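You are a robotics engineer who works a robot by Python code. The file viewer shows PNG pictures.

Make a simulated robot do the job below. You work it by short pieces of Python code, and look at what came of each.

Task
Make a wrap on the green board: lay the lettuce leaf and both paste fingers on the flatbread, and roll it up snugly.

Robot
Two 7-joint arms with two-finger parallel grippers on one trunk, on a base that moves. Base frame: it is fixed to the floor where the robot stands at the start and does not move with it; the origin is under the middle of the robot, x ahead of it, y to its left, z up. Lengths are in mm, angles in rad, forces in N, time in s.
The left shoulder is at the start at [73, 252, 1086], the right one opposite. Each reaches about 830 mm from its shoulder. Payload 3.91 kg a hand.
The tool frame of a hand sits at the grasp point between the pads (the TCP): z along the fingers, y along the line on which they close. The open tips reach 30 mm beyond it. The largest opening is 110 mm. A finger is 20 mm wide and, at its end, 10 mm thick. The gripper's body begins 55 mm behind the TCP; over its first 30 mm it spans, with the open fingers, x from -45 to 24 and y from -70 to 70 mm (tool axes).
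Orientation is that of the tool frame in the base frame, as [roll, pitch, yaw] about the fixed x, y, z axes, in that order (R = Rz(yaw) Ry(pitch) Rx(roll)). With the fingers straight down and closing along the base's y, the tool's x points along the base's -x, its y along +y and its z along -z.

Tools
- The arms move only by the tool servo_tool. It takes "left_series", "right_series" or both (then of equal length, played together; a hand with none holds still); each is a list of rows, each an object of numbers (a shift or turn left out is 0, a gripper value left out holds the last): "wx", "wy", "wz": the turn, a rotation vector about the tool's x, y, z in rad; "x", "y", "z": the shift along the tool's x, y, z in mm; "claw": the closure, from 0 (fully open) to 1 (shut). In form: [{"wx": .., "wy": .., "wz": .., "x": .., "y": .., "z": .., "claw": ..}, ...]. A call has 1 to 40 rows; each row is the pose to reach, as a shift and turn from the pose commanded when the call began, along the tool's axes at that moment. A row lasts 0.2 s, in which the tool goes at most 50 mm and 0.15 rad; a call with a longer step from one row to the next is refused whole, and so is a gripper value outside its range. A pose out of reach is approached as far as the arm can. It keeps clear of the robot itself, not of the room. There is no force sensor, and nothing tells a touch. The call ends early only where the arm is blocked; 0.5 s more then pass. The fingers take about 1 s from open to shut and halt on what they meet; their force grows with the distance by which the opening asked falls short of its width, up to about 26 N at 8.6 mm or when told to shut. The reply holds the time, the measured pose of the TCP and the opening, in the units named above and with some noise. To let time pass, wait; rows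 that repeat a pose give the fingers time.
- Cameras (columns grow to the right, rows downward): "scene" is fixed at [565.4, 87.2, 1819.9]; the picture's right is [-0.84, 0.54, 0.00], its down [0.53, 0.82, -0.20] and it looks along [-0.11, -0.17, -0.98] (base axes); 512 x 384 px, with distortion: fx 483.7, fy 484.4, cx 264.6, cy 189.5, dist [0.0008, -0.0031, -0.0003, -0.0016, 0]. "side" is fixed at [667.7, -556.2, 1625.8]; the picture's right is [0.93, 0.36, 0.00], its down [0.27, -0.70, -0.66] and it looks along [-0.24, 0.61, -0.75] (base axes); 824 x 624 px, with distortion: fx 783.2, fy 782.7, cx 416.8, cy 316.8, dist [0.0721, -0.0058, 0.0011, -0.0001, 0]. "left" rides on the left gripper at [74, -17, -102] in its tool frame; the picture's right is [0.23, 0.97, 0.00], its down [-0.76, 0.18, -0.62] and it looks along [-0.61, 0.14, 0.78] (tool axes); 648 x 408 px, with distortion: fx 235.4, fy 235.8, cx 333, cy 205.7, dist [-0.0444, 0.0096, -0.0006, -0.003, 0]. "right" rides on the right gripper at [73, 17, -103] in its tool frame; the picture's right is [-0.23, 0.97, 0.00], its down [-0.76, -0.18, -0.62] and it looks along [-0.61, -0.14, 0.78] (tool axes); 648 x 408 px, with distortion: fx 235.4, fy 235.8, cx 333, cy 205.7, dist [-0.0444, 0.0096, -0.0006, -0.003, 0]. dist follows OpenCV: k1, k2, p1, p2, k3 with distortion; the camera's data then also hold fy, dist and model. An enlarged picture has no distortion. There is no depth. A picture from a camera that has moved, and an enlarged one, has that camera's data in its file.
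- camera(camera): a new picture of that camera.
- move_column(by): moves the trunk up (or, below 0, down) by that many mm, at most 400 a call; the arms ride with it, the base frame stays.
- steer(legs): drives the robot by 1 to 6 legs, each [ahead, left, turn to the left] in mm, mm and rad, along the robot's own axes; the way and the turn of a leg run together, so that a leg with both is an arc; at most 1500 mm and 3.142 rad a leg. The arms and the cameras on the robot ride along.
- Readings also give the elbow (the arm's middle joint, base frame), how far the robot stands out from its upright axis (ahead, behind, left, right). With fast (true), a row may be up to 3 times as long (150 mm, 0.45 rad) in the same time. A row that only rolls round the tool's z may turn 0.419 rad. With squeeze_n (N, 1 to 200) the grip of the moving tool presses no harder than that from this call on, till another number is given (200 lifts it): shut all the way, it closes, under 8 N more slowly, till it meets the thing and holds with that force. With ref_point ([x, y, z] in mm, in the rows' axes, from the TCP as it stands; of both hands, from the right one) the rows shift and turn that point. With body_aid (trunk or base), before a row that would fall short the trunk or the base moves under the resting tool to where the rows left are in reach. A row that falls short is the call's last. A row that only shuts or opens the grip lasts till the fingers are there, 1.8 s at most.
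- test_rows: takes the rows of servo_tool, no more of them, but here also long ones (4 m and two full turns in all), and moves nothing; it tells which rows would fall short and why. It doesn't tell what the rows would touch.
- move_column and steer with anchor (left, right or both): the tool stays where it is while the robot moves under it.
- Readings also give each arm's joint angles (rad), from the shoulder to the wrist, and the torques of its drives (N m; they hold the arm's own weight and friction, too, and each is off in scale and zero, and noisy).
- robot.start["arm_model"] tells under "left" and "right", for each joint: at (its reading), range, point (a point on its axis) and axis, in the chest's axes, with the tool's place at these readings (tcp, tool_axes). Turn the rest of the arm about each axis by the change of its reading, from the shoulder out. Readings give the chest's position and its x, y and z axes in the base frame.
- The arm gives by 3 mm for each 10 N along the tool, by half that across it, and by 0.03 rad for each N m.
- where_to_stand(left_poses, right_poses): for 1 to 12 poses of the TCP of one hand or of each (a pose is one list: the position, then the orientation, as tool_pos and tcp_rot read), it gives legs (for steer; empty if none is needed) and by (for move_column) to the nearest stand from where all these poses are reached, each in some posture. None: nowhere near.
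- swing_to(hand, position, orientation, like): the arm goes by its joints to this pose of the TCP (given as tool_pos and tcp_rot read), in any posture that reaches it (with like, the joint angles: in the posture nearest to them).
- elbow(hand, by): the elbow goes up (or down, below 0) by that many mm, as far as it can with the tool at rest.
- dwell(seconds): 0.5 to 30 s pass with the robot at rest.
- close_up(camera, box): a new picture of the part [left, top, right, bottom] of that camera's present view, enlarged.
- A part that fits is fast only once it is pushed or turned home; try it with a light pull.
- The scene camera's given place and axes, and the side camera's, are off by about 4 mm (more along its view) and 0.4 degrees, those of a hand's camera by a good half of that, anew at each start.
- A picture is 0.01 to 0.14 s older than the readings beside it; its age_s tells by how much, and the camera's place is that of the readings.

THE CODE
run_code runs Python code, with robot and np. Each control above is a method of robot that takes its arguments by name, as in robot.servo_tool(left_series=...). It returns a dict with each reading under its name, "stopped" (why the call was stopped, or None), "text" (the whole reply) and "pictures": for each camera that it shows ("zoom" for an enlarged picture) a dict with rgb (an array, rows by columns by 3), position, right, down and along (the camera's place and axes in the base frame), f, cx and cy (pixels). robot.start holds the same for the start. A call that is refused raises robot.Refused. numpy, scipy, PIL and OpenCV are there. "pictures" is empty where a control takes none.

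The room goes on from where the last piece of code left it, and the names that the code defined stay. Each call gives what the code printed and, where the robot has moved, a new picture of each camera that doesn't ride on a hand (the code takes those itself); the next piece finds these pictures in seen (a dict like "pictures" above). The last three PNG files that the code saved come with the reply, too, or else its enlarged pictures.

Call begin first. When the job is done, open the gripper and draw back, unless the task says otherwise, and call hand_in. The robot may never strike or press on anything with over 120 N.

Request:
begin()

```text
The code runs in /workdir/runs/start0.
time_s: 0.0
left_tool_pos: [409.3, 137.8, 1166.3]
left_tcp_rot: [-3.141, 0.0, -3.14]
left_opening: 109.8
left_joint angles: [2.534, 0.562, -1.248, 1.796, 2.089, -1.988, 1.41]
left_joint torques: [15.38, -0.94, 6.26, -1.91, 0.08, 0.05, -0.09]
left_elbow: [341.3, 401.7, 1214.6]
right_tool_pos: [355.8, -245.7, 1201.0]
right_tcp_rot: [-3.141, 0.0, -3.142]
right_opening: 110.2
right_joint angles: [0.361, 2.407, 0.815, 1.925, -0.62, 1.656, -2.307]
right_joint torques: [8.02, 5.86, 4.84, -5.13, -0.06, -0.11, -0.09]
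right_elbow: [140.7, -458.8, 1340.8]
trunk travel left (down, up): [-350.0, 164.0]
robot x, y, heading: [-0.0, -4.1, -0.001]
stands out: [456.0, 306.0, 477.0, 538.0]
chest position: [56.1, 0.7, 1095.9]
chest axes: [[0.8595, 0.0, -0.5112], [0.0, 1.0, 0.0], [0.5112, 0.0, 0.8595]]
at 0 s; pictures: scene, side
```

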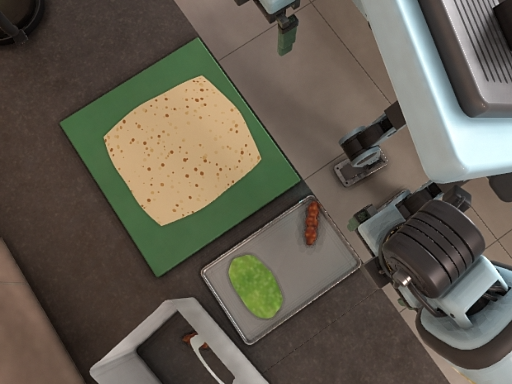

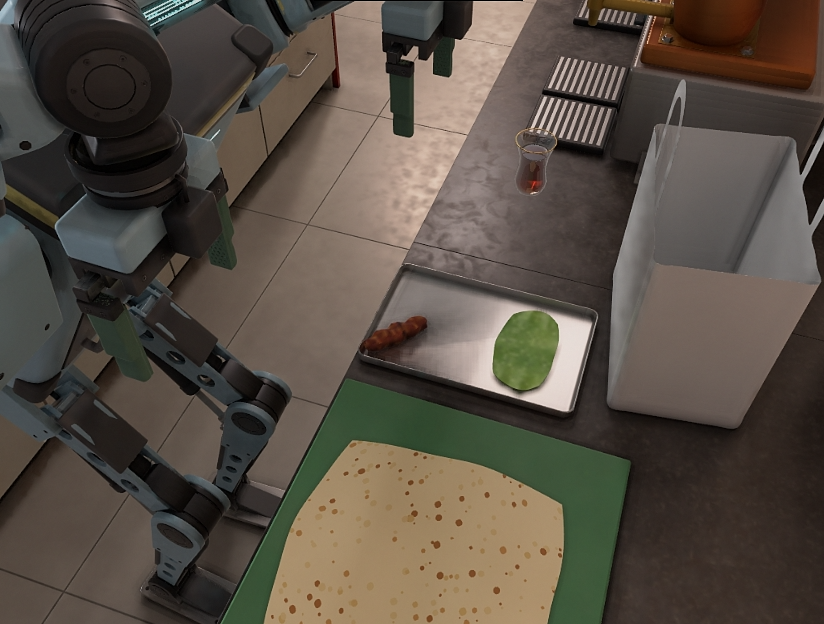

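```python
from PIL import Image
import cv2, json
def save(p,name):
    Image.fromarray(p['rgb']).save(name)
print(robot.start.keys())
print(robot.start['arm_model'])
r=robot.close_up(camera='scene',box=[80,270,280,384]); save(r['pictures']['zoom'],'a.png')
print({k:v for k,v in r['pictures']['zoom'].items() if k!='rgb'}, r['pictures']['zoom']['rgb'].shape)
r=robot.camera(camera='left'); save(r['pictures']['left'],'b.png')
print({k:v for k,v in r['pictures']['left'].items() if k!='rgb'})
r=robot.camera(camera='right'); save(r['pictures']['right'],'c.png')
print(r['text'])
```

```text
dict_keys(['stopped', 'text', 'time_s', 'left_tool_pos', 'left_tcp_rot', 'left_opening', 'left_joint angles', 'left_joint torques', 'left_elbow', 'right_tool_pos', 'right_tcp_rot', 'right_opening', 'right_joint angles', 'right_joint torques', 'right_elbow', 'trunk travel left (down, up)', 'robot x, y, heading', 'stands out', 'chest position', 'chest axes', 'pictures', 'arm_model'])
{'left': {'at': [2.53387, 0.56112, -1.24878, 1.79629, 2.08864, -1.98845, 1.40953], 'range': [[-1.15192, 2.96706], [-0.40143, 2.56563], [-2.56563, 2.56563], [0.03491, 2.51327], [-2.86234, 2.86234], [-2.00713, 2.00713], [-3.00197, 3.00197]], 'point': [[20.0, 182.0, 0.0], [20.0, 252.0, 0.0], [68.3, 305.1, 69.4], [181.7, 405.0, 249.2], [188.1, 326.6, 315.2], [171.3, 138.2, 404.0], [199.5, 138.1, 356.7]], 'axis': [[0.0, -1.0, 0.0], [-0.821, 0.0, 0.5709], [-0.4834, -0.5322, -0.6951], [0.875, -0.268, -0.4033], [0.0805, 0.9018, -0.4247], [-0.848, -0.162, -0.5046], [-0.5115, 0.0006, 0.8593]], 'slides': [False, False, False, False, False, False, False], 'tcp': [268.5, 138.1, 240.7], 'tool_axes': [[-0.8593, -0.0015, -0.5115], [-0.001, 1.0, -0.0013], [0.5115, -0.0006, -0.8593]]}, 'right': {'at': [0.36216, 2.40751, 0.81455, 1.9244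, -0.62012, 1.65614, -2.30663], 'range': [[-1.15192, 2.96706], [-0.40143, 2.56563], [-2.56563, 2.56563], [0.03491, 2.51327], [-2.86234, 2.86234], [-2.00713, 2.00713], [-3.00197, 3.00197]], 'point': [[20.0, -182.0, 0.0], [20.0, -252.0, 0.0], [-6.3, -318.9, 69.3], [-53.4, -458.8, 252.0], [-3.8, -399.4, 319.6], [107.2, -245.1, 406.4], [135.3, -245.1, 359.1]], 'axis': [[0.0, -1.0, 0.0], [-0.9352, 0.0, -0.3542], [-0.263, -0.67, 0.6943], [-0.8431, 0.5094, 0.1723], [0.5311, 0.7386, 0.4152], [-0.6371, 0.6712, -0.379], [0.5113, 0.0001, -0.8594]], 'slides': [False, False, False, False, False, False, False], 'tcp': [204.3, -245.1, 243.1], 'tool_axes': [[-0.8594, 0.0, -0.5113], [-0.0001, 1.0, 0.0001], [0.5113, 0.0001, -0.8594]]}}
{'position': array([ 565.4,   87.2, 1819.9]), 'right': array([-0.84  ,  0.5426,  0.    ]), 'down': array([ 0.5316,  0.823 , -0.2003]), 'along': array([-0.1087, -0.1682, -0.9797]), 'f': 1239.8, 'cx': 472.1, 'cy': -123.9, 'age_s': 0.04} (384, 512, 3)
{'position': array([ 336.4,  122.1, 1267.7]), 'right': array([-0.2295,  0.9733, -0.0017]), 'down': array([0.7605, 0.1804, 0.6238]), 'along': array([ 0.6075,  0.142 , -0.7815]), 'f': 235.4, 'cx': 333.0, 'cy': 205.7, 'fy': 235.8, 'dist': array([-0.0444,  0.0096, -0.0006, -0.003 ,  0.    ]), 'model': 'radial', 'age_s': 0.039}
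taken
at 0 s; pictures: a.png, b.png, c.png
```

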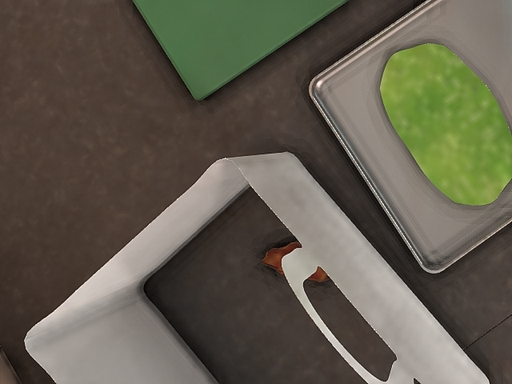

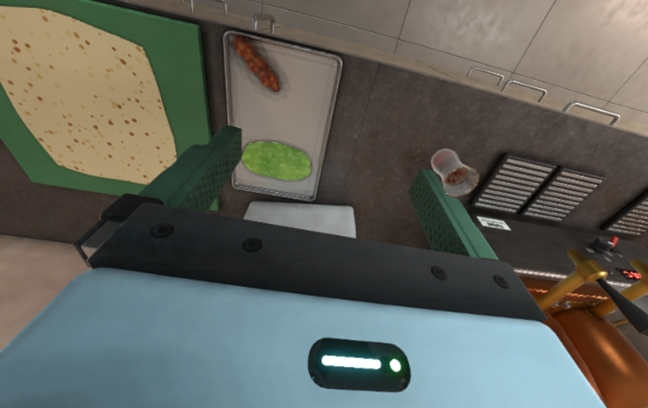

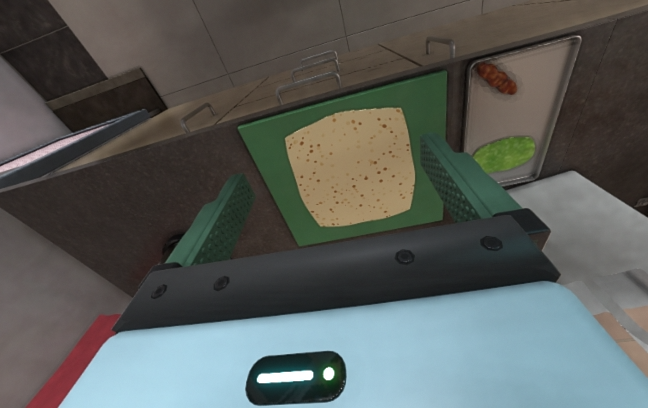

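```python
S=robot.start['pictures']
for k in S: print(k,{a:b for a,b in S[k].items() if a!='rgb'})
def ray(p,u,v):
    f=p['f']; fy=p.get('fy',f)
    if 'dist' in p and p['dist'] is not None:
        K=np.array([[f,0,p['cx']],[0,fy,p['cy']],[0,0,1.]])
        x,y=cv2.undistortPointsIter(np.array([[[u,v]]],float),K,np.array(p['dist'],float),None,None,(3,100,1e-9))[0,0]
    else:
        x,y=(u-p['cx'])/f,(v-p['cy'])/fy
    d=x*np.array(p['right'])+y*np.array(p['down'])+np.array(p['along'])
    return np.array(p['position'],float),d/np.linalg.norm(d)
def onz(p,u,v,z):
    o,d=ray(p,u,v); return o+d*(z-o[2])/d[2]
def tri(*obs):
    A=np.zeros((3,3));b=np.zeros(3);R=[]
    for p,u,v in obs:
        o,d=ray(p,u,v);M=np.eye(3)-np.outer(d,d);A+=M;b+=M@o;R.append((o,M))
    X=np.linalg.solve(A,b)
    return X.round(1),[round(float(np.linalg.norm(M@(X-o))),1) for o,M in R]
def proj(p,X):
    X=np.atleast_2d(np.array(X,float))-np.array(p['position'])
    c=np.stack([X@np.array(p['right']),X@np.array(p['down']),X@np.array(p['along'])],1)
    f=p['f']; fy=p.get('fy',f)
    K=np.array([[f,0,p['cx']],[0,fy,p['cy']],[0,0,1.]])
    dist=np.array(p['dist'],float) if p.get('dist') is not None else np.zeros(5)
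    return cv2.projectPoints(c,np.zeros(3),np.zeros(3),K,dist)[0][:,0]
sc,sd=S['scene'],S['side']
print('board far-left',tri((sc,158,276),(sd,631,461)))
print('board near-left',tri((sc,302,180),(sd,347,379)))
print('bread nl',tri((sc,261,159),(sd,352,440)))
print('bread fl',tri((sc,163,226),(sd,563,505)))
print('paste',tri((sc,312,223),(sd,394,333)))
print('lettuce',tri((sc,255,286),(sd,526,350)))
print('bag top near right',tri((sc,167,300),(sd,654,264)))
print('bag top far right',tri((sc,91,371),(sd,819,282)))
r=robot.close_up(camera='scene',box=[150,300,250,384]); save(r['pictures']['zoom'],'a.png')
r=robot.close_up(camera='side',box=[560,60,824,440]); save(r['pictures']['zoom'],'b.png')
r=robot.close_up(camera='side',box=[340,240,620,440]); save(r['pictures']['zoom'],'c.png')
```

```text
scene {'position': array([ 565.4,   87.2, 1819.9]), 'right': array([-0.84  ,  0.5426,  0.    ]), 'down': array([ 0.5316,  0.823 , -0.2003]), 'along': array([-0.1087, -0.1682, -0.9797]), 'f': 483.7, 'cx': 264.6, 'cy': 189.5, 'fy': 484.4, 'dist': array([ 0.0008, -0.0031, -0.0003, -0.0016,  0.    ]), 'model': 'radial', 'age_s': 0.04}
right {'position': array([ 284.1, -228.3, 1302.1]), 'right': array([ 2.290e-01,  9.734e-01, -1.000e-04]), 'down': array([ 0.7611, -0.179 ,  0.6234]), 'along': array([ 0.6068, -0.1428, -0.7819]), 'f': 235.4, 'cx': 333.0, 'cy': 205.7, 'fy': 235.8, 'dist': array([-0.0444,  0.0096, -0.0006, -0.003 ,  0.    ]), 'model': 'radial', 'age_s': 0.032}
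left {'position': array([ 336.4,  122.1, 1267.7]), 'right': array([-0.2295,  0.9733, -0.0017]), 'down': array([0.7605, 0.1804, 0.6238]), 'along': array([ 0.6075,  0.142 , -0.7815]), 'f': 235.4, 'cx': 333.0, 'cy': 205.7, 'fy': 235.8, 'dist': array([-0.0444,  0.0096, -0.0006, -0.003 ,  0.    ]), 'model': 'radial', 'age_s': 0.039}
side {'position': array([ 667.7, -556.2, 1625.8]), 'right': array([0.9328, 0.3604, 0.    ]), 'down': array([ 0.2719, -0.7038, -0.6563]), 'along': array([-0.2365,  0.6122, -0.7545]), 'f': 783.2, 'cx': 416.8, 'cy': 316.8, 'fy': 782.7, 'dist': array([ 0.0721, -0.0058,  0.0011, -0.0001,  0.    ]), 'model': 'radial', 'age_s': 0.052}
board far-left (array([726.6, -46.1, 858.9]), [0.7, 0.7])
board near-left (array([382.6, -53.9, 853.1]), [0.4, 0.4])
bread nl (array([ 428.6, -135.4,  861.7]), [2.2, 2.2])
bread fl (array([ 669.1, -125.6,  858.2]), [0.3, 0.3])
paste (array([413.1,  30.4, 858.8]), [3.0, 3.0])
lettuce (array([575.9,  72.5, 848.9]), [2.7, 2.7])
bag top near right (array([ 690.9,   22.9, 1091. ]), [3.7, 3.7])
bag top far right (array([ 832.7,   49.7, 1093.6]), [2.0, 2.0])
at 0 s; pictures: a.png, b.png, c.png
```

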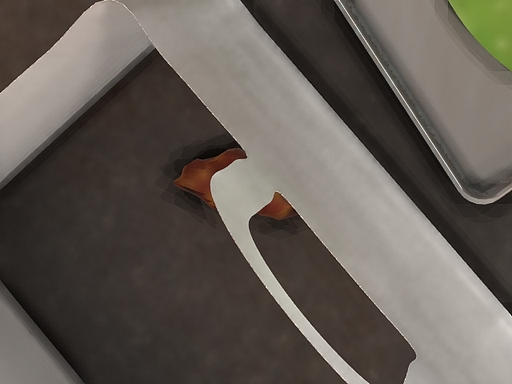

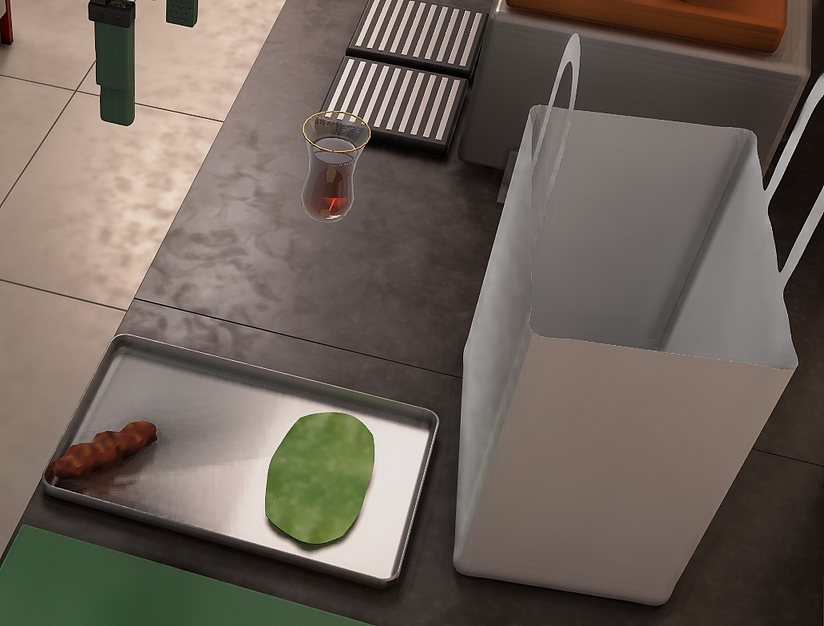

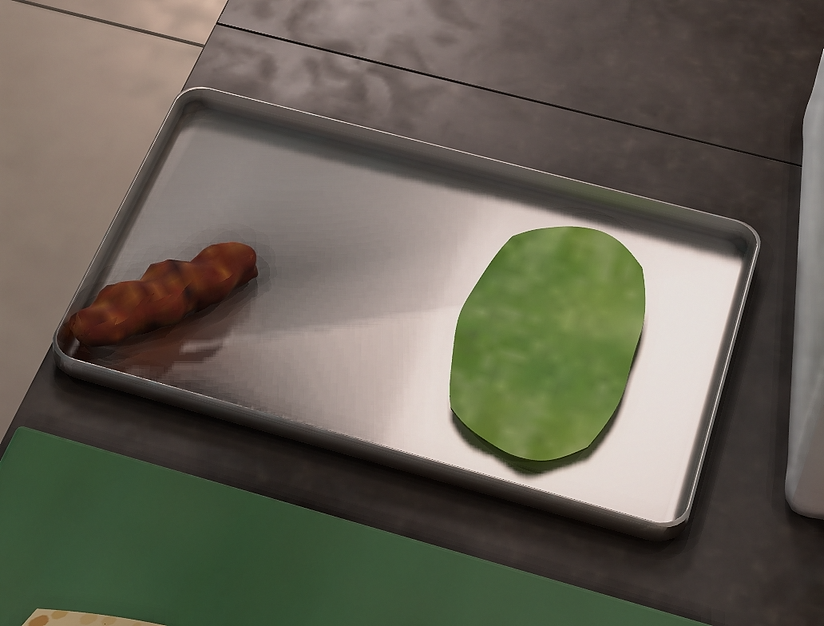

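```python
for n,uv in dict(red1=(182,338),red2=(207,347),bagbot=(136,349),bagbot2=(178,311),bagnear=(193,298)).items(): print(n,onz(sc,*uv,845).round())
for n,uv in dict(b1=(609,406),b2=(737,428),t1=(360,356),t2=(405,265),t3=(598,311),t4=(572,415),glass=(532,190)).items(): print(n,onz(sd,*uv,845).round())
for n,uv in dict(a=(654,264),b=(819,282),c=(655,126),d=(793,138)).items(): print(n,onz(sd,*uv,1092).round())
for n,uv in dict(a=(202,75),b=(261,159),c=(163,226),d=(104,139),e=(240,108),f=(215,199),g=(125,187),h=(148,100)).items(): print('bread',n,onz(sc,*uv,858).round())
for n,uv in dict(a=(199,37),b=(302,180),c=(158,276),d=(60,123)).items(): print('board',n,onz(sc,*uv,856).round())
r=robot.close_up(camera='scene',box=[50,20,330,290]); save(r['pictures']['zoom'],'a.png')
r=robot.close_up(camera='scene',box=[190,185,370,350]); save(r['pictures']['zoom'],'b.png')
r=robot.close_up(camera='side',box=[220,370,660,624]); save(r['pictures']['zoom'],'c.png')
```

```text
red1 [750.  79. 845.]
red2 [718. 120. 845.]
bagbot [835.  49. 845.]
bagbot2 [731.  31. 845.]
bagnear [693.  26. 845.]
b1 [688.  28. 845.]
b2 [832.  52. 845.]
t1 [380. -10. 845.]
t2 [373. 161. 845.]
t3 [643. 173. 845.]
t4 [650.  -0. 845.]
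glass [495. 381. 845.]
a [ 687.   21. 1092.]
b [ 831.   51. 1092.]
c [ 649.  242. 1092.]
d [ 793.  270. 1092.]
bread a [ 436. -359.  858.]
bread b [ 430. -136.  858.]
bread c [ 669. -126.  858.]
bread d [ 680. -348.  858.]
bread e [ 407. -253.  858.]
bread f [ 553. -116.  858.]
bread g [ 694. -236.  858.]
bread h [ 561. -373.  858.]
board a [ 395. -439.  856.]
board b [384. -53. 856.]
board c [728. -46. 856.]
board d [ 740. -429.  856.]
at 0 s; pictures: a.png, b.png, c.png
```

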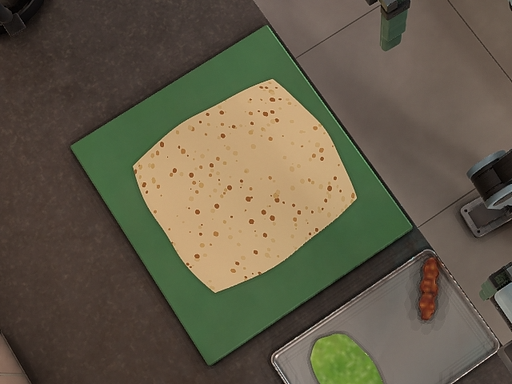

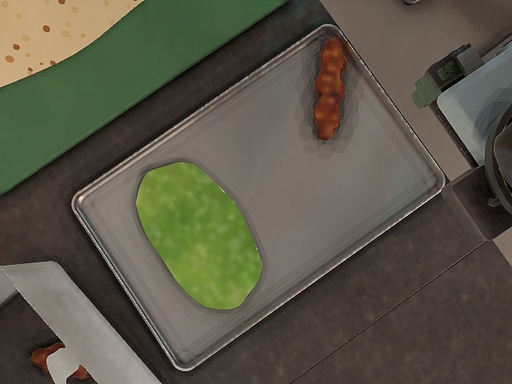

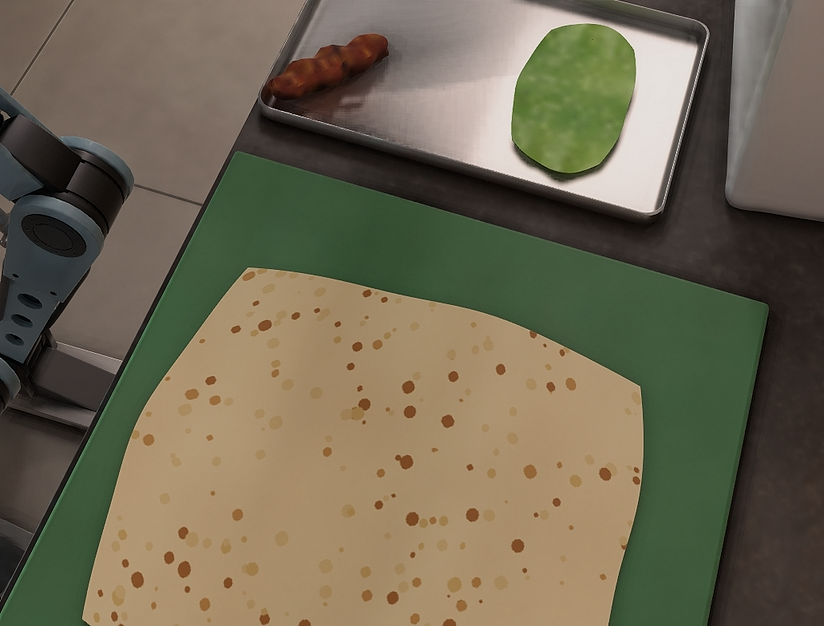

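```python
from scipy.spatial.transform import Rotation as Rot, Slerp
last=dict(robot.start)
def upd(r):
    for k,v in r.items():
        if k not in('pictures',): last[k]=v
    return r
def meas(h):
    return np.array(last[h+'_tool_pos'],float),Rot.from_euler('xyz',last[h+'_tcp_rot']).as_matrix()
RD=np.array([[-1,0,0],[0,1,0],[0,0,-1.]])
def Rx(a): return Rot.from_euler('x',a,degrees=True).as_matrix()
def Ry(a): return Rot.from_euler('y',a,degrees=True).as_matrix()
def Rz(a): return Rot.from_euler('z',a,degrees=True).as_matrix()
cmd={h:list(meas(h)) for h in('left','right')}
claw={'left':0.,'right':0.}
def sync(h=None):
    for k in ([h] if h else cmd): cmd[k]=list(meas(k))
def interp(p0,R0,p1,R1,n):
    rv=Rot.from_matrix(R0.T@R1).as_rotvec()
    return [(p0+(p1-p0)*i/n,R0@Rot.from_rotvec(rv*i/n).as_matrix()) for i in range(1,n+1)]
def nsteps(p0,R0,p1,R1,step,rstep):
    return max(1,int(np.ceil(np.linalg.norm(p1-p0)/step-1e-6)),int(np.ceil(Rot.from_matrix(R0.T@R1).magnitude()/rstep-1e-6)))
def torows(h,poses):
    p0,R0=cmd[h];rows=[]
    for q in poses:
        d=R0.T@(q[0]-p0);w=Rot.from_matrix(R0.T@q[1]).as_rotvec()
        row=dict(x=float(d[0]),y=float(d[1]),z=float(d[2]),wx=float(w[0]),wy=float(w[1]),wz=float(w[2]))
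        if len(q)>2 and q[2] is not None: row['claw']=float(q[2])
        rows.append(row)
    return rows
def status(h):
    p,R=meas(h)
    print(h,'pos',p.round(1),'err',(p-cmd[h][0]).round(1),'rerr',round(Rot.from_matrix(R.T@cmd[h][1]).magnitude(),3),'open',last[h+'_opening'],'q',np.round(last[h+'_joint angles'],2),'elb',np.round(last[h+'_elbow']))
def play(paths,quiet=False,**kw):
    n=max(len(v) for v in paths.values())
    paths={h:list(v)+[v[-1]]*(n-len(v)) for h,v in paths.items()}
    for i in range(0,n,40):
        args={h+'_series':torows(h,v[i:i+40]) for h,v in paths.items()}
        r=upd(robot.servo_tool(**args,**kw))
        for h,v in paths.items():
            e=v[min(n,i+40)-1]; cmd[h]=[np.array(e[0],float),e[1]]
        if r['stopped'] or 'short' in r['text']:
            print('STOP',r['stopped'],r['text'][:500])
            for h in paths: status(h); sync(h)
            return False
    if not quiet:
        for h in paths: status(h)
    return True
def path(h,wps,step=40,rstep=0.13):
    p,R=cmd[h];out=[]
    for w in wps:
        p1=np.array(w[0],float) if w[0] is not None else p; R1=w[1] if len(w)>1 and w[1] is not None else R
        c=w[2] if len(w)>2 else None
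        out+=[(a,b,c) for a,b in interp(p,R,p1,R1,nsteps(p,R,p1,R1,step,rstep))]
        p,R=p1,R1
    return out
def go(h,*wps,step=40,rstep=0.13,quiet=False,**kw):
    return play({h:path(h,wps,step,rstep)},quiet=quiet,**kw)
def test(h,*wps):
    p,R=cmd[h];ps=[]
    for w in wps:
        p=np.array(w[0],float);R=w[1] if len(w)>1 and w[1] is not None else R; ps.append((p,R))
    r=robot.test_rows(**{h+'_series':torows(h,ps)}); print(r['text']); return r
def grip(h,mm,**kw):
    c=float(np.clip(1-mm/110,0,1))
    r=upd(robot.servo_tool(**{h+'_series':[{'claw':c}]},**kw)); print(h,'opening',r[h+'_opening'],r['stopped'])
def cam(c,name=None,scale=1):
    p=robot.camera(camera=c)['pictures'][c]
    if name: 
        im=Image.fromarray(p['rgb'])
        if scale!=1: im=im.resize((int(im.width*scale),int(im.height*scale)),Image.LANCZOS)
        im.save(name)
    return p
def zoom(c,box,name=None):
    p=robot.close_up(camera=c,box=[int(b) for b in box])['pictures']['zoom']
    if name: save(p,name)
    return p
def pose(p,R): return [float(x) for x in p]+[float(x) for x in Rot.from_matrix(R).as_euler('xyz')]
test('left',((450,140,1270),RD),((600,140,1270),RD))
test('left',((450,140,1300),RD),((700,140,1300),Ry(-40)@RD))
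print(robot.where_to_stand(left_poses=[pose((770,140,1260),RD)])['text'])
print(robot.where_to_stand(left_poses=[pose((735,100,860),RD),pose((735,100,1150),RD)])['text'])
```

```text
left hand would fall short: row 2 (row 2: joint 3, 6 at its end (1 is at the shoulder); short by 18.0 mm and 0.0 rad; the last pose is in reach with the trunk moved by 50.0 mm; with body_aid the robot looks for a place from which the rows are in reach)
left hand would fall short: row 1 (row 1: joint 1, 6 at its end (1 is at the shoulder); short by 17.0 mm and 0.0 rad; another posture of the arm reaches the last pose; with body_aid the robot looks for a place from which the rows are in reach)
legs: [[75.0, 0.0, 0.0], [0.0, 0.0, -1.047]]
by: 100.0
legs: [[75.0, -75.0, 0.0], [0.0, 0.0, -0.524]]
by: 100.0
at 0 s; pictures: scene, side
```

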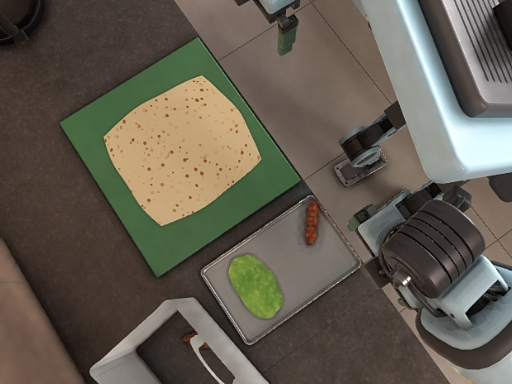

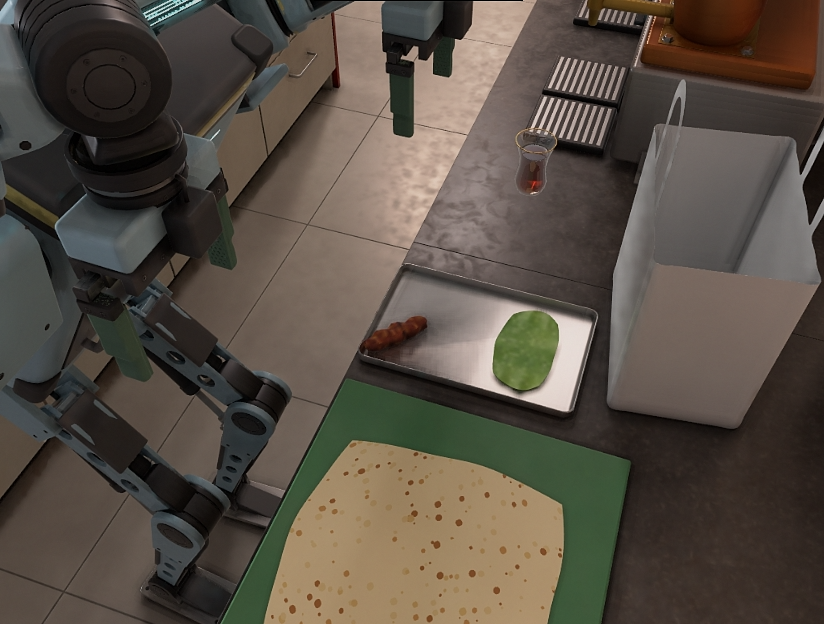

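```python
test('left',((450,90,1000),RD))
go('left',((450,90,1000),RD))
L1=cam('left','a.png',1.5)
print(last['chest position'],last['robot x, y, heading'])
```

```text
every row is in reach
left pos [451.   90.5 999.2] err [ 1.   0.5 -0.8] rerr 0.002 open 109.8 q [ 2.37  0.5  -1.55  1.89  1.83 -1.64  1.4 ] elb [ 371.  387. 1158.]
[56.7, -0.4, 1093.5] [-0.0, -4.1, -0.001]
at 2 s; pictures: scene, side, a.png
```

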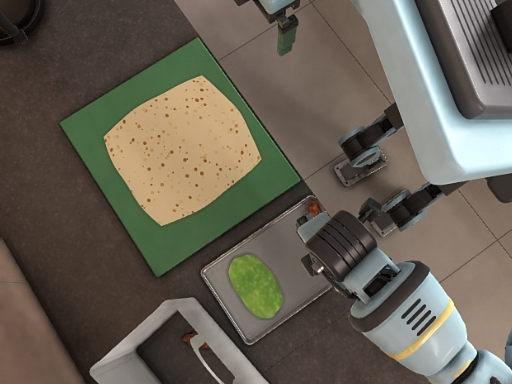

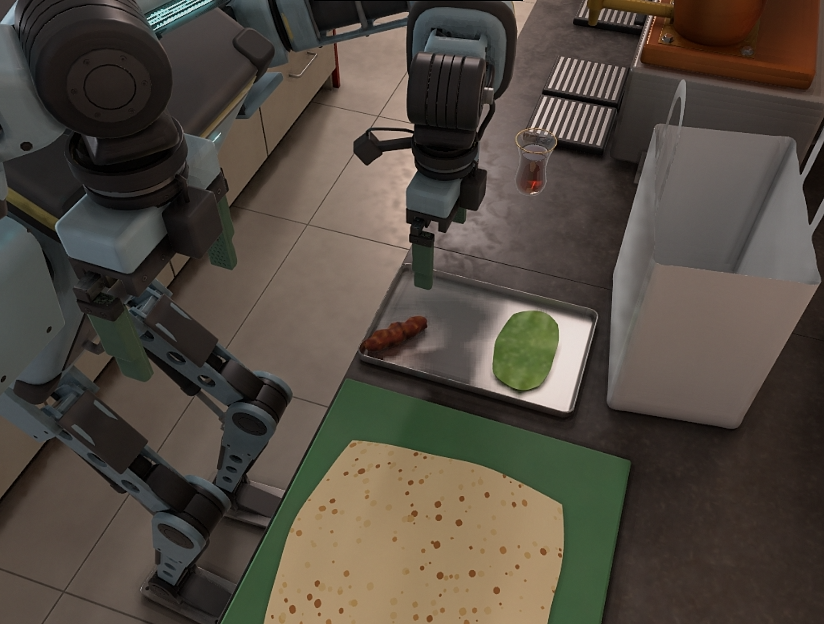

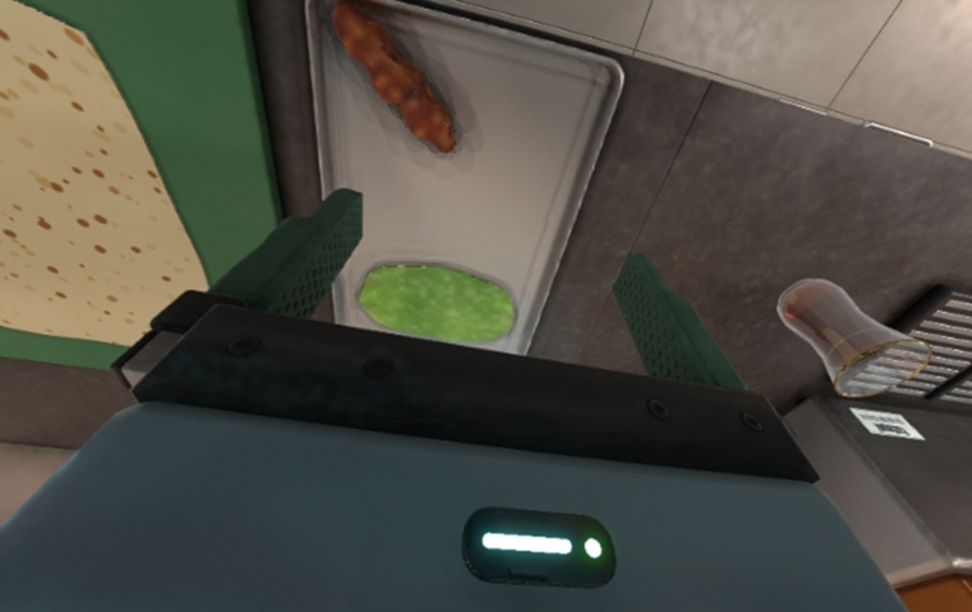

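```python
def Rlook(p): # camera on top, fingers p deg below horizontal, pointing +x
    return Ry(-(90-p))@Rz(180)@RD
print(Rlook(30).round(2))
for s in (1,-1):
    test('left',((450,140,1120),RD),((450,140,1120),Rz(90*s)@RD),((450,140,1120),Rz(179*s)@RD),((500,140,1280),Rlook(30)),((780,140,1260),Rlook(30)))
```

```text
[[ 0.5  -0.    0.87]
 [-0.   -1.    0.  ]
 [ 0.87 -0.   -0.5 ]]
left hand would fall short: row 3, 4, 5 (row 3: joint 1, 7 at its end (1 is at the shoulder); short by 2.0 mm and 1.169 rad; another posture of the arm reaches the last pose; with body_aid the robot looks for a place from which the rows are in reach)
left hand would fall short: row 4, 5 (row 4: joint 7 at its end (1 is at the shoulder); short by 35.0 mm and 1.257 rad; another posture of the arm reaches the last pose; with body_aid the robot looks for a place from which the rows are in reach)
at 2 s; pictures: scene, side
```

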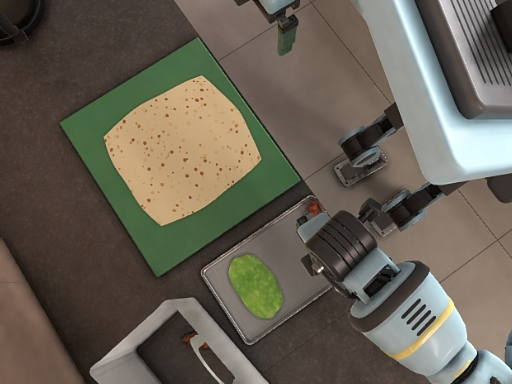

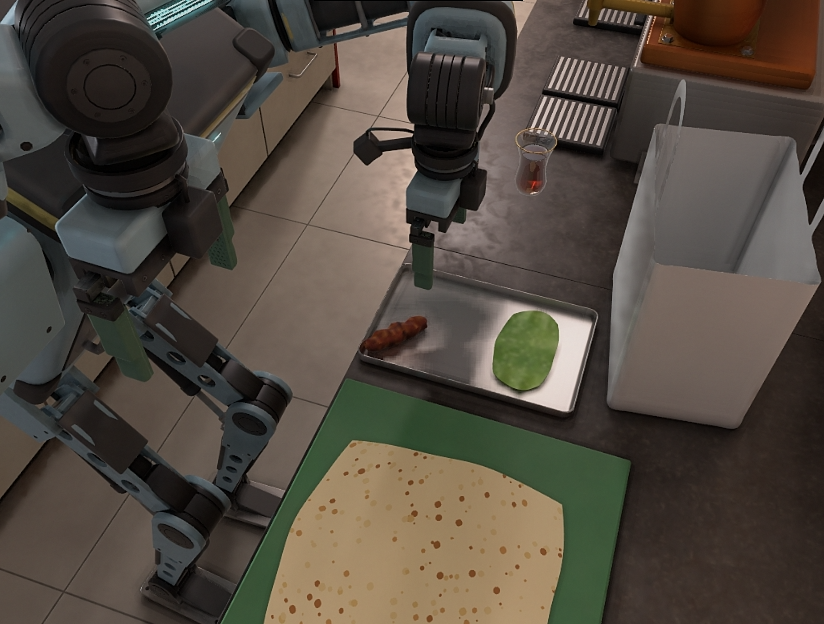

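```python
from scipy.optimize import least_squares
AM=robot.start['arm_model']
def chest(): return np.array(last['chest position'],float),np.array(last['chest axes'],float).T
def fk(h,q,ch=None):
    m=AM[h];R=np.eye(3);t=np.zeros(3);pts=[]
    for i in range(7):
        a=np.array(m['axis'][i]);a=a/np.linalg.norm(a);p=np.array(m['point'][i])
        pts.append(R@p+t)
        Ri=Rot.from_rotvec(a*(q[i]-m['at'][i])).as_matrix()
        t=t+R@(p-Ri@p);R=R@Ri
    cp,cR=ch if ch is not None else chest()
    return cp+cR@(R@np.array(m['tcp'])+t),cR@R@np.array(m['tool_axes']).T,[cp+cR@x for x in pts]
for h in cmd:
    p,R,pts=fk(h,last[h+'_joint angles']);print(p.round(1),meas(h)[0],R.round(2),np.round(pts))
def ik(h,p,R,q0,ch=None,w=0.3):
    rg=np.array(AM[h]['range']);q0=np.clip(q0,rg[:,0]+1e-3,rg[:,1]-1e-3)
    def f(q):
        a,B,_=fk(h,q,ch);return np.r_[a-p,200*Rot.from_matrix(B.T@R).as_rotvec(),w*(q-q0)]
    s=least_squares(f,q0,bounds=(rg[:,0],rg[:,1]),max_nfev=60)
    return s.x,np.linalg.norm(s.fun[:6]),np.min(np.minimum(s.x-rg[:,0],rg[:,1]-s.x))
def iks(h,p,R,n=12,ch=None):
    rg=np.array(AM[h]['range']);rs=np.random.RandomState(0);out=[]
    for i in range(n):
        q,e,m=ik(h,np.array(p,float),R,rs.uniform(rg[:,0],rg[:,1])*0.7+0.3*rg.mean(1),ch)
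        if e<2: out.append((m,q,fk(h,q,ch)[2][3]))
    out.sort(key=lambda x:-x[0])
    for m,q,e in out: print(round(m,2),q.round(2),e.round())
    return out
o=iks('left',(780,140,1260),Rlook(30))
print();o=iks('left',(500,140,1280),Rlook(30))
```

```text
[451.2  89.8 999.7] [451.   90.5 999.2] [[-1. -0.  0.]
 [-0.  1.  0.]
 [-0.  0. -1.]] [[  74.  182. 1083.]
 [  74.  252. 1083.]
 [ 158.  300. 1105.]
 [ 370.  386. 1161.]
 [ 415.  295. 1176.]
 [ 451.   90. 1190.]
 [ 451.   90. 1135.]]
[ 355.8 -245.3 1201.4] [ 355.7 -245.7 1201.1] [[-1.  0.  0.]
 [ 0.  1. -0.]
 [-0. -0. -1.]] [[  74. -182. 1083.]
 [  74. -252. 1083.]
 [  87. -319. 1156.]
 [ 139. -458. 1338.]
 [ 216. -399. 1372.]
 [ 356. -245. 1391.]
 [ 356. -245. 1336.]]
0.4 [ 2.39  0.13 -1.03  0.77  0.77 -1.27 -2.6 ] [ 390.  270. 1189.]
0.38 [ 2.36  0.12 -0.94  0.77  0.69 -1.29 -2.63] [ 393.  266. 1182.]
0.37 [ 2.6   0.18 -1.63  0.77 -1.87  1.07  0.67] [ 369.  283. 1237.]
0.37 [ 2.35  0.11 -0.91  0.77  0.66 -1.3  -2.64] [ 393.  264. 1180.]
0.36 [ 2.34  0.1  -0.88  0.77  0.64 -1.31 -2.65] [ 394.  263. 1178.]
0.33 [ 2.32  0.08 -0.81  0.77  0.57 -1.33 -2.67] [ 396.  258. 1173.]
0.04 [ 2.2  -0.16 -0.09  0.77 -0.08 -1.4  -2.96] [ 398.  196. 1143.]
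0.0 [ 2.21 -0.24  0.13  0.77  2.86  1.38  0.09] [ 393.  175. 1143.]

0.05 [ 2.46  0.52 -0.96  1.96  1.06 -1.95 -1.99] [ 352.  395. 1201.]
0.05 [ 2.91  0.65 -1.53  1.96 -1.79  1.55  1.31] [ 270.  429. 1288.]
0.02 [ 2.42  0.5  -0.92  1.96  1.03 -1.99 -2.01] [ 358.  389. 1194.]
0.0 [ 0.19  2.57  1.11  1.96  1.57 -1.18 -1.79] [ 188.  410. 1354.]
0.0 [ 2.4   0.48 -0.89  1.96  1.01 -2.01 -2.03] [ 361.  385. 1189.]
0.0 [ 2.4   0.48 -0.89  1.96  1.01 -2.01 -2.03] [ 361.  385. 1189.]
0.0 [ 0.19  2.57  1.11  1.96  1.57 -1.18 -1.79] [ 188.  410. 1354.]
0.0 [ 0.19  2.57  1.11  1.96 -1.57  1.18  1.35] [ 188.  410. 1354.]
0.0 [ 2.4   0.48 -0.89  1.96  1.01 -2.01 -2.03] [ 361.  385. 1189.]
at 2 s; pictures: none, as the robot has not moved
```

```python
for y in (110,130,150):
    o,d=ray(sd,683,80); print((o+d*(y-o[1])/d[1]).round())
go('left',((450,140,1120),RD),((450,140,1120),Rz(-90)@RD),((450,140,1120),Rz(-170)@RD))
test('left',((560,140,1260),Rlook(30)),((780,140,1290),Rlook(30)))
```

```text
[ 664.  110. 1231.]
[ 664.  130. 1220.]
[ 664.  150. 1208.]
left pos [ 451.9  140.7 1118.9] err [ 1.9  0.7 -1.1] rerr 0.003 open 109.8 q [ 2.54  0.59 -1.43  1.77  2.01 -1.85 -1.7 ] elb [ 340.  416. 1209.]
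every row is in reach
at 8 s; pictures: scene, side
```

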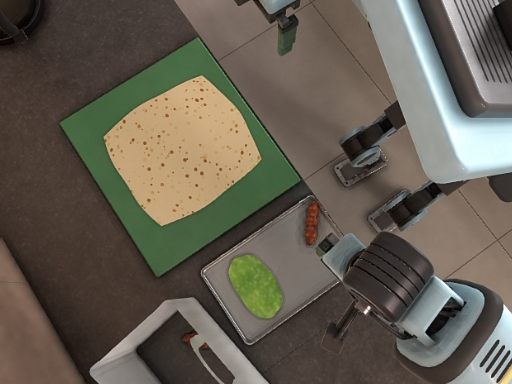

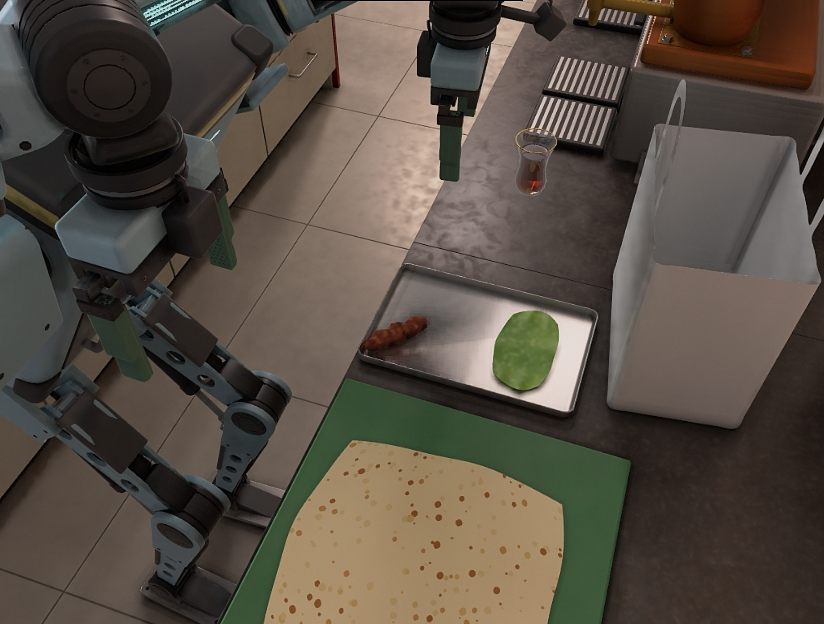

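```python
ok=go('left',((560,140,1270),Rlook(30)),((600,140,1290),Rlook(30)))
if ok: ok=go('left',((785,140,1290),Rlook(30)),step=30)
L2=cam('left','a.png',1.5)
c=proj(L2,(735,100,850))[0];print(c)
Z2=zoom('left',[c[0]-65,max(0,c[1]-41),c[0]+65,max(0,c[1]-41)+82],'b.png')
```

```text
left pos [ 599.8  141.5 1289.5] err [-0.2  1.5 -0.5] rerr 0.004 open 109.8 q [ 2.66  0.54 -1.39  1.64  1.15 -1.52 -2.07] elb [ 325.  398. 1251.]
left pos [ 784.7  139.1 1289.3] err [-0.3 -0.9 -0.7] rerr 0.003 open 109.8 q [ 2.56  0.07 -1.37  0.53  1.12 -1.14 -2.65] elb [ 373.  245. 1236.]
[309.39022148 296.18824882]
at 12 s; pictures: scene, side, a.png, b.png
```

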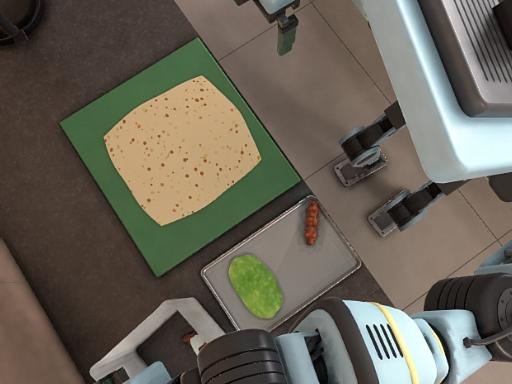

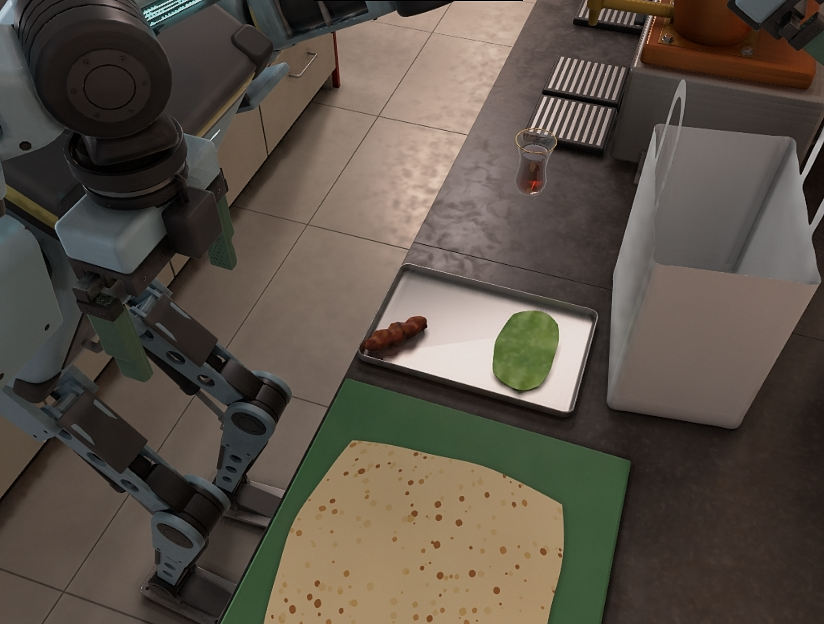

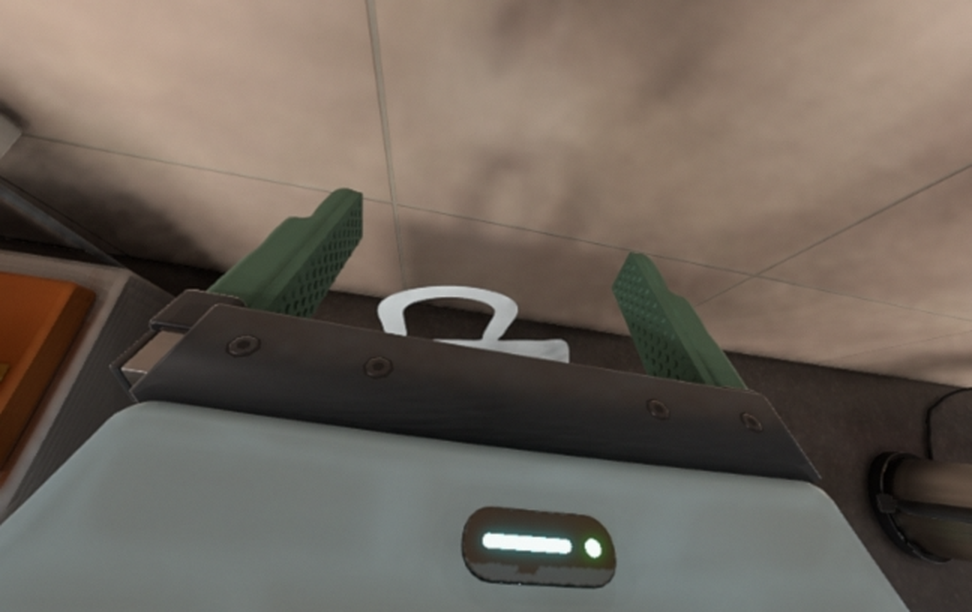

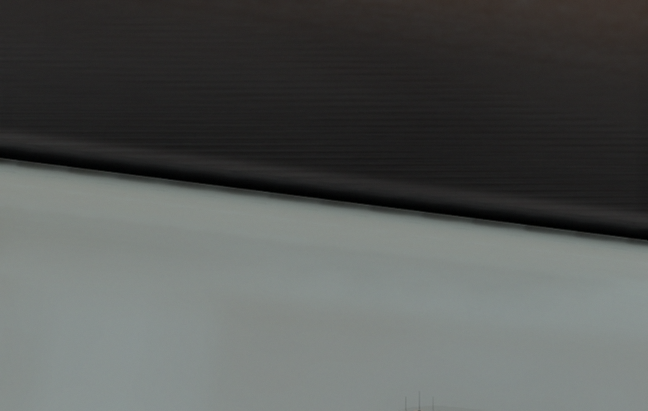

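```python
test('left',((700,130,1275),Rlook(55)))
test('left',((710,130,1255),Rlook(55)))
```

```text
every row is in reach
every row is in reach
at 12 s; pictures: scene, side
```

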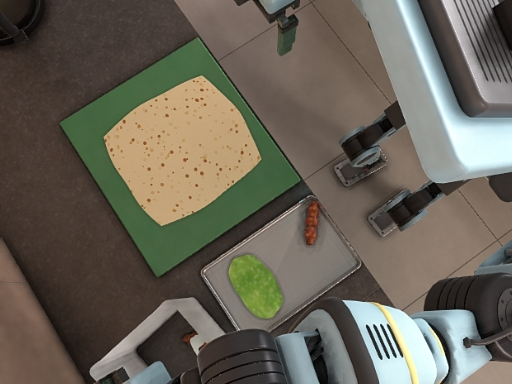

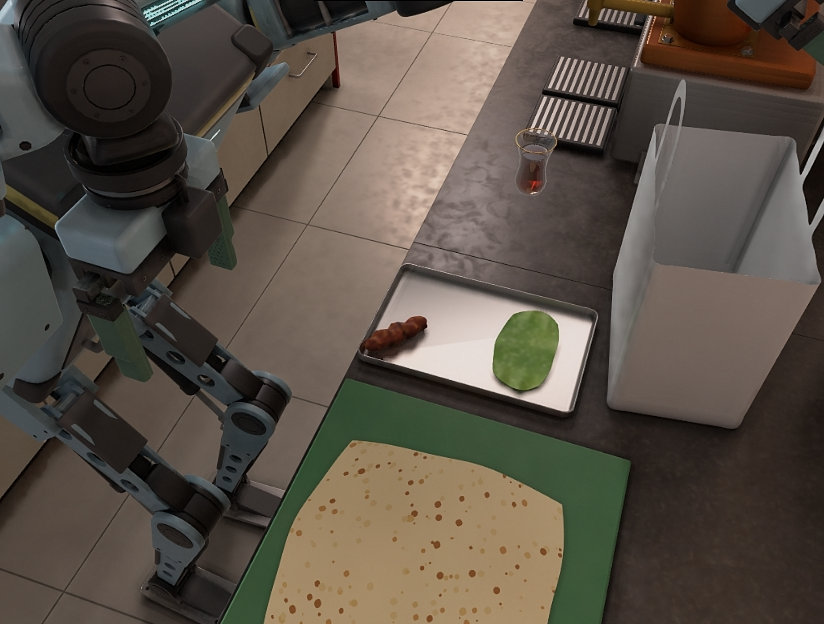

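```python
ok=go('left',((705,130,1270),Rlook(55)),step=20,rstep=0.08)
L2=cam('left','a.png',1.5)
c=proj(L2,(735,100,850))[0];print(c)
Z2=zoom('left',[c[0]-65,max(0,c[1]-41),c[0]+65,max(0,c[1]-41)+82],'b.png')
```

```text
left pos [ 704.2  129.  1271.4] err [-0.8 -1.   1.4] rerr 0.003 open 109.8 q [ 2.62  0.04 -1.28  0.5   1.27 -1.61 -2.7 ] elb [ 363.  235. 1256.]
[323.94153877 180.52348992]
at 14 s; pictures: scene, side, a.png, b.png
```

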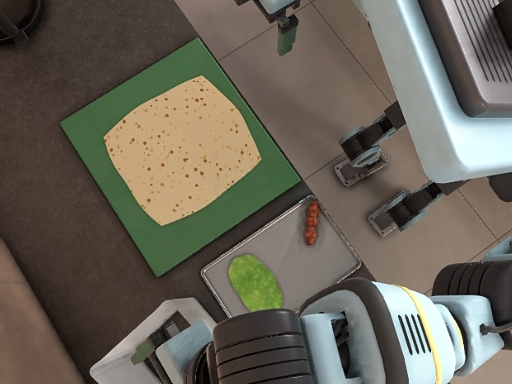

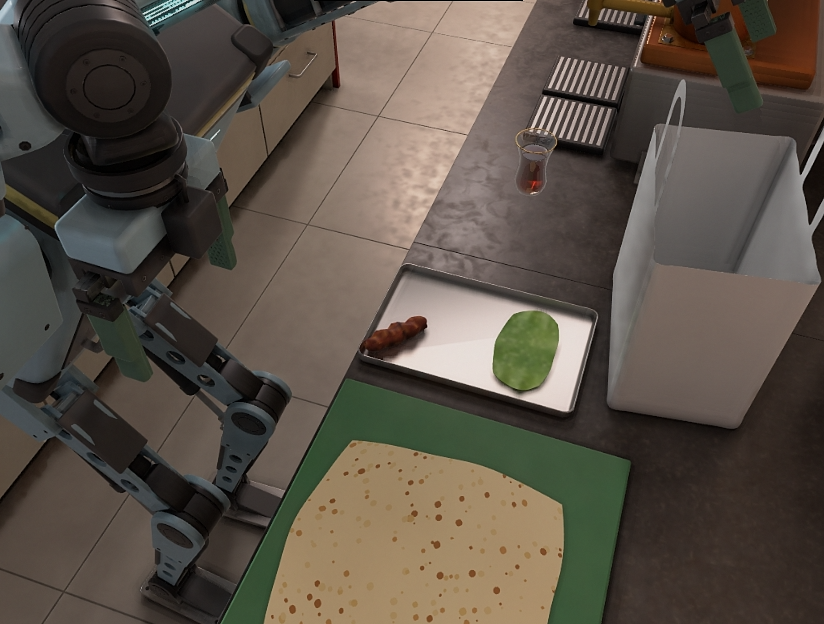

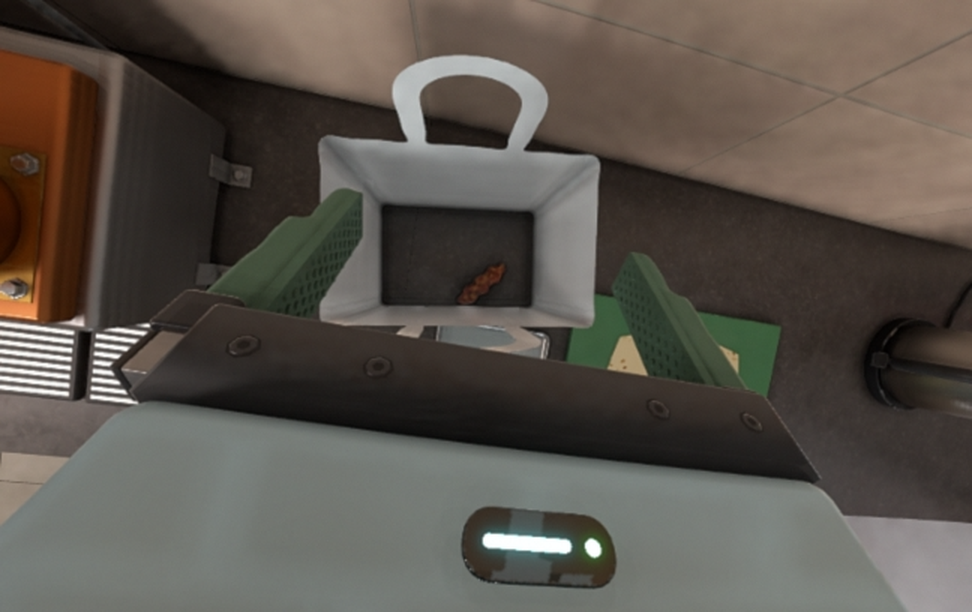

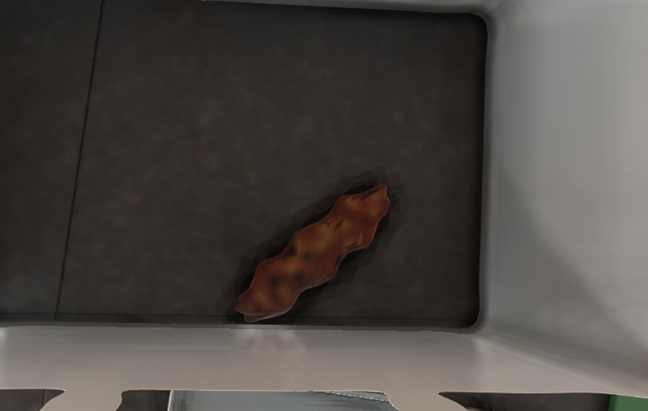

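```python
for uv in [(320,138),(598,156),(592,326),(322,322)]: print('rim',onz(L2,uv[0]/1.5,uv[1]/1.5,1092).round())
for uv in [(382,205),(534,212),(532,306),(382,304)]: print('floor',onz(L2,uv[0]/1.5,uv[1]/1.5,843).round())
for uv in [(385,187),(242,315)]: print('finger',onz(Z2,*uv,853).round())
ok=go('left',((700,200,1270),Rlook(55)),step=20,rstep=0.08)
L3=cam('left','a.png',1.5)
c=proj(L3,(725,105,850))[0];print(c)
Z3=zoom('left',[c[0]-54,max(0,c[1]-34),c[0]+54,max(0,c[1]-34)+68],'b.png')
```

```text
rim [ 802.  272. 1092.]
rim [ 842.   41. 1092.]
rim [ 692.   16. 1092.]
rim [ 655.  247. 1092.]
floor [802. 271. 843.]
floor [841.  41. 843.]
floor [694.  16. 843.]
floor [656. 246. 843.]
finger [750.  76. 853.]
finger [679. 131. 853.]
left pos [ 701.1  200.8 1267.6] err [ 1.1  0.8 -2.4] rerr 0.007 open 109.8 q [ 2.6   0.25 -1.32  0.71  1.33 -1.63 -2.7 ] elb [ 359.  306. 1251.]
[349.85970581 187.50412019]
at 15 s; pictures: scene, side, a.png, b.png
```

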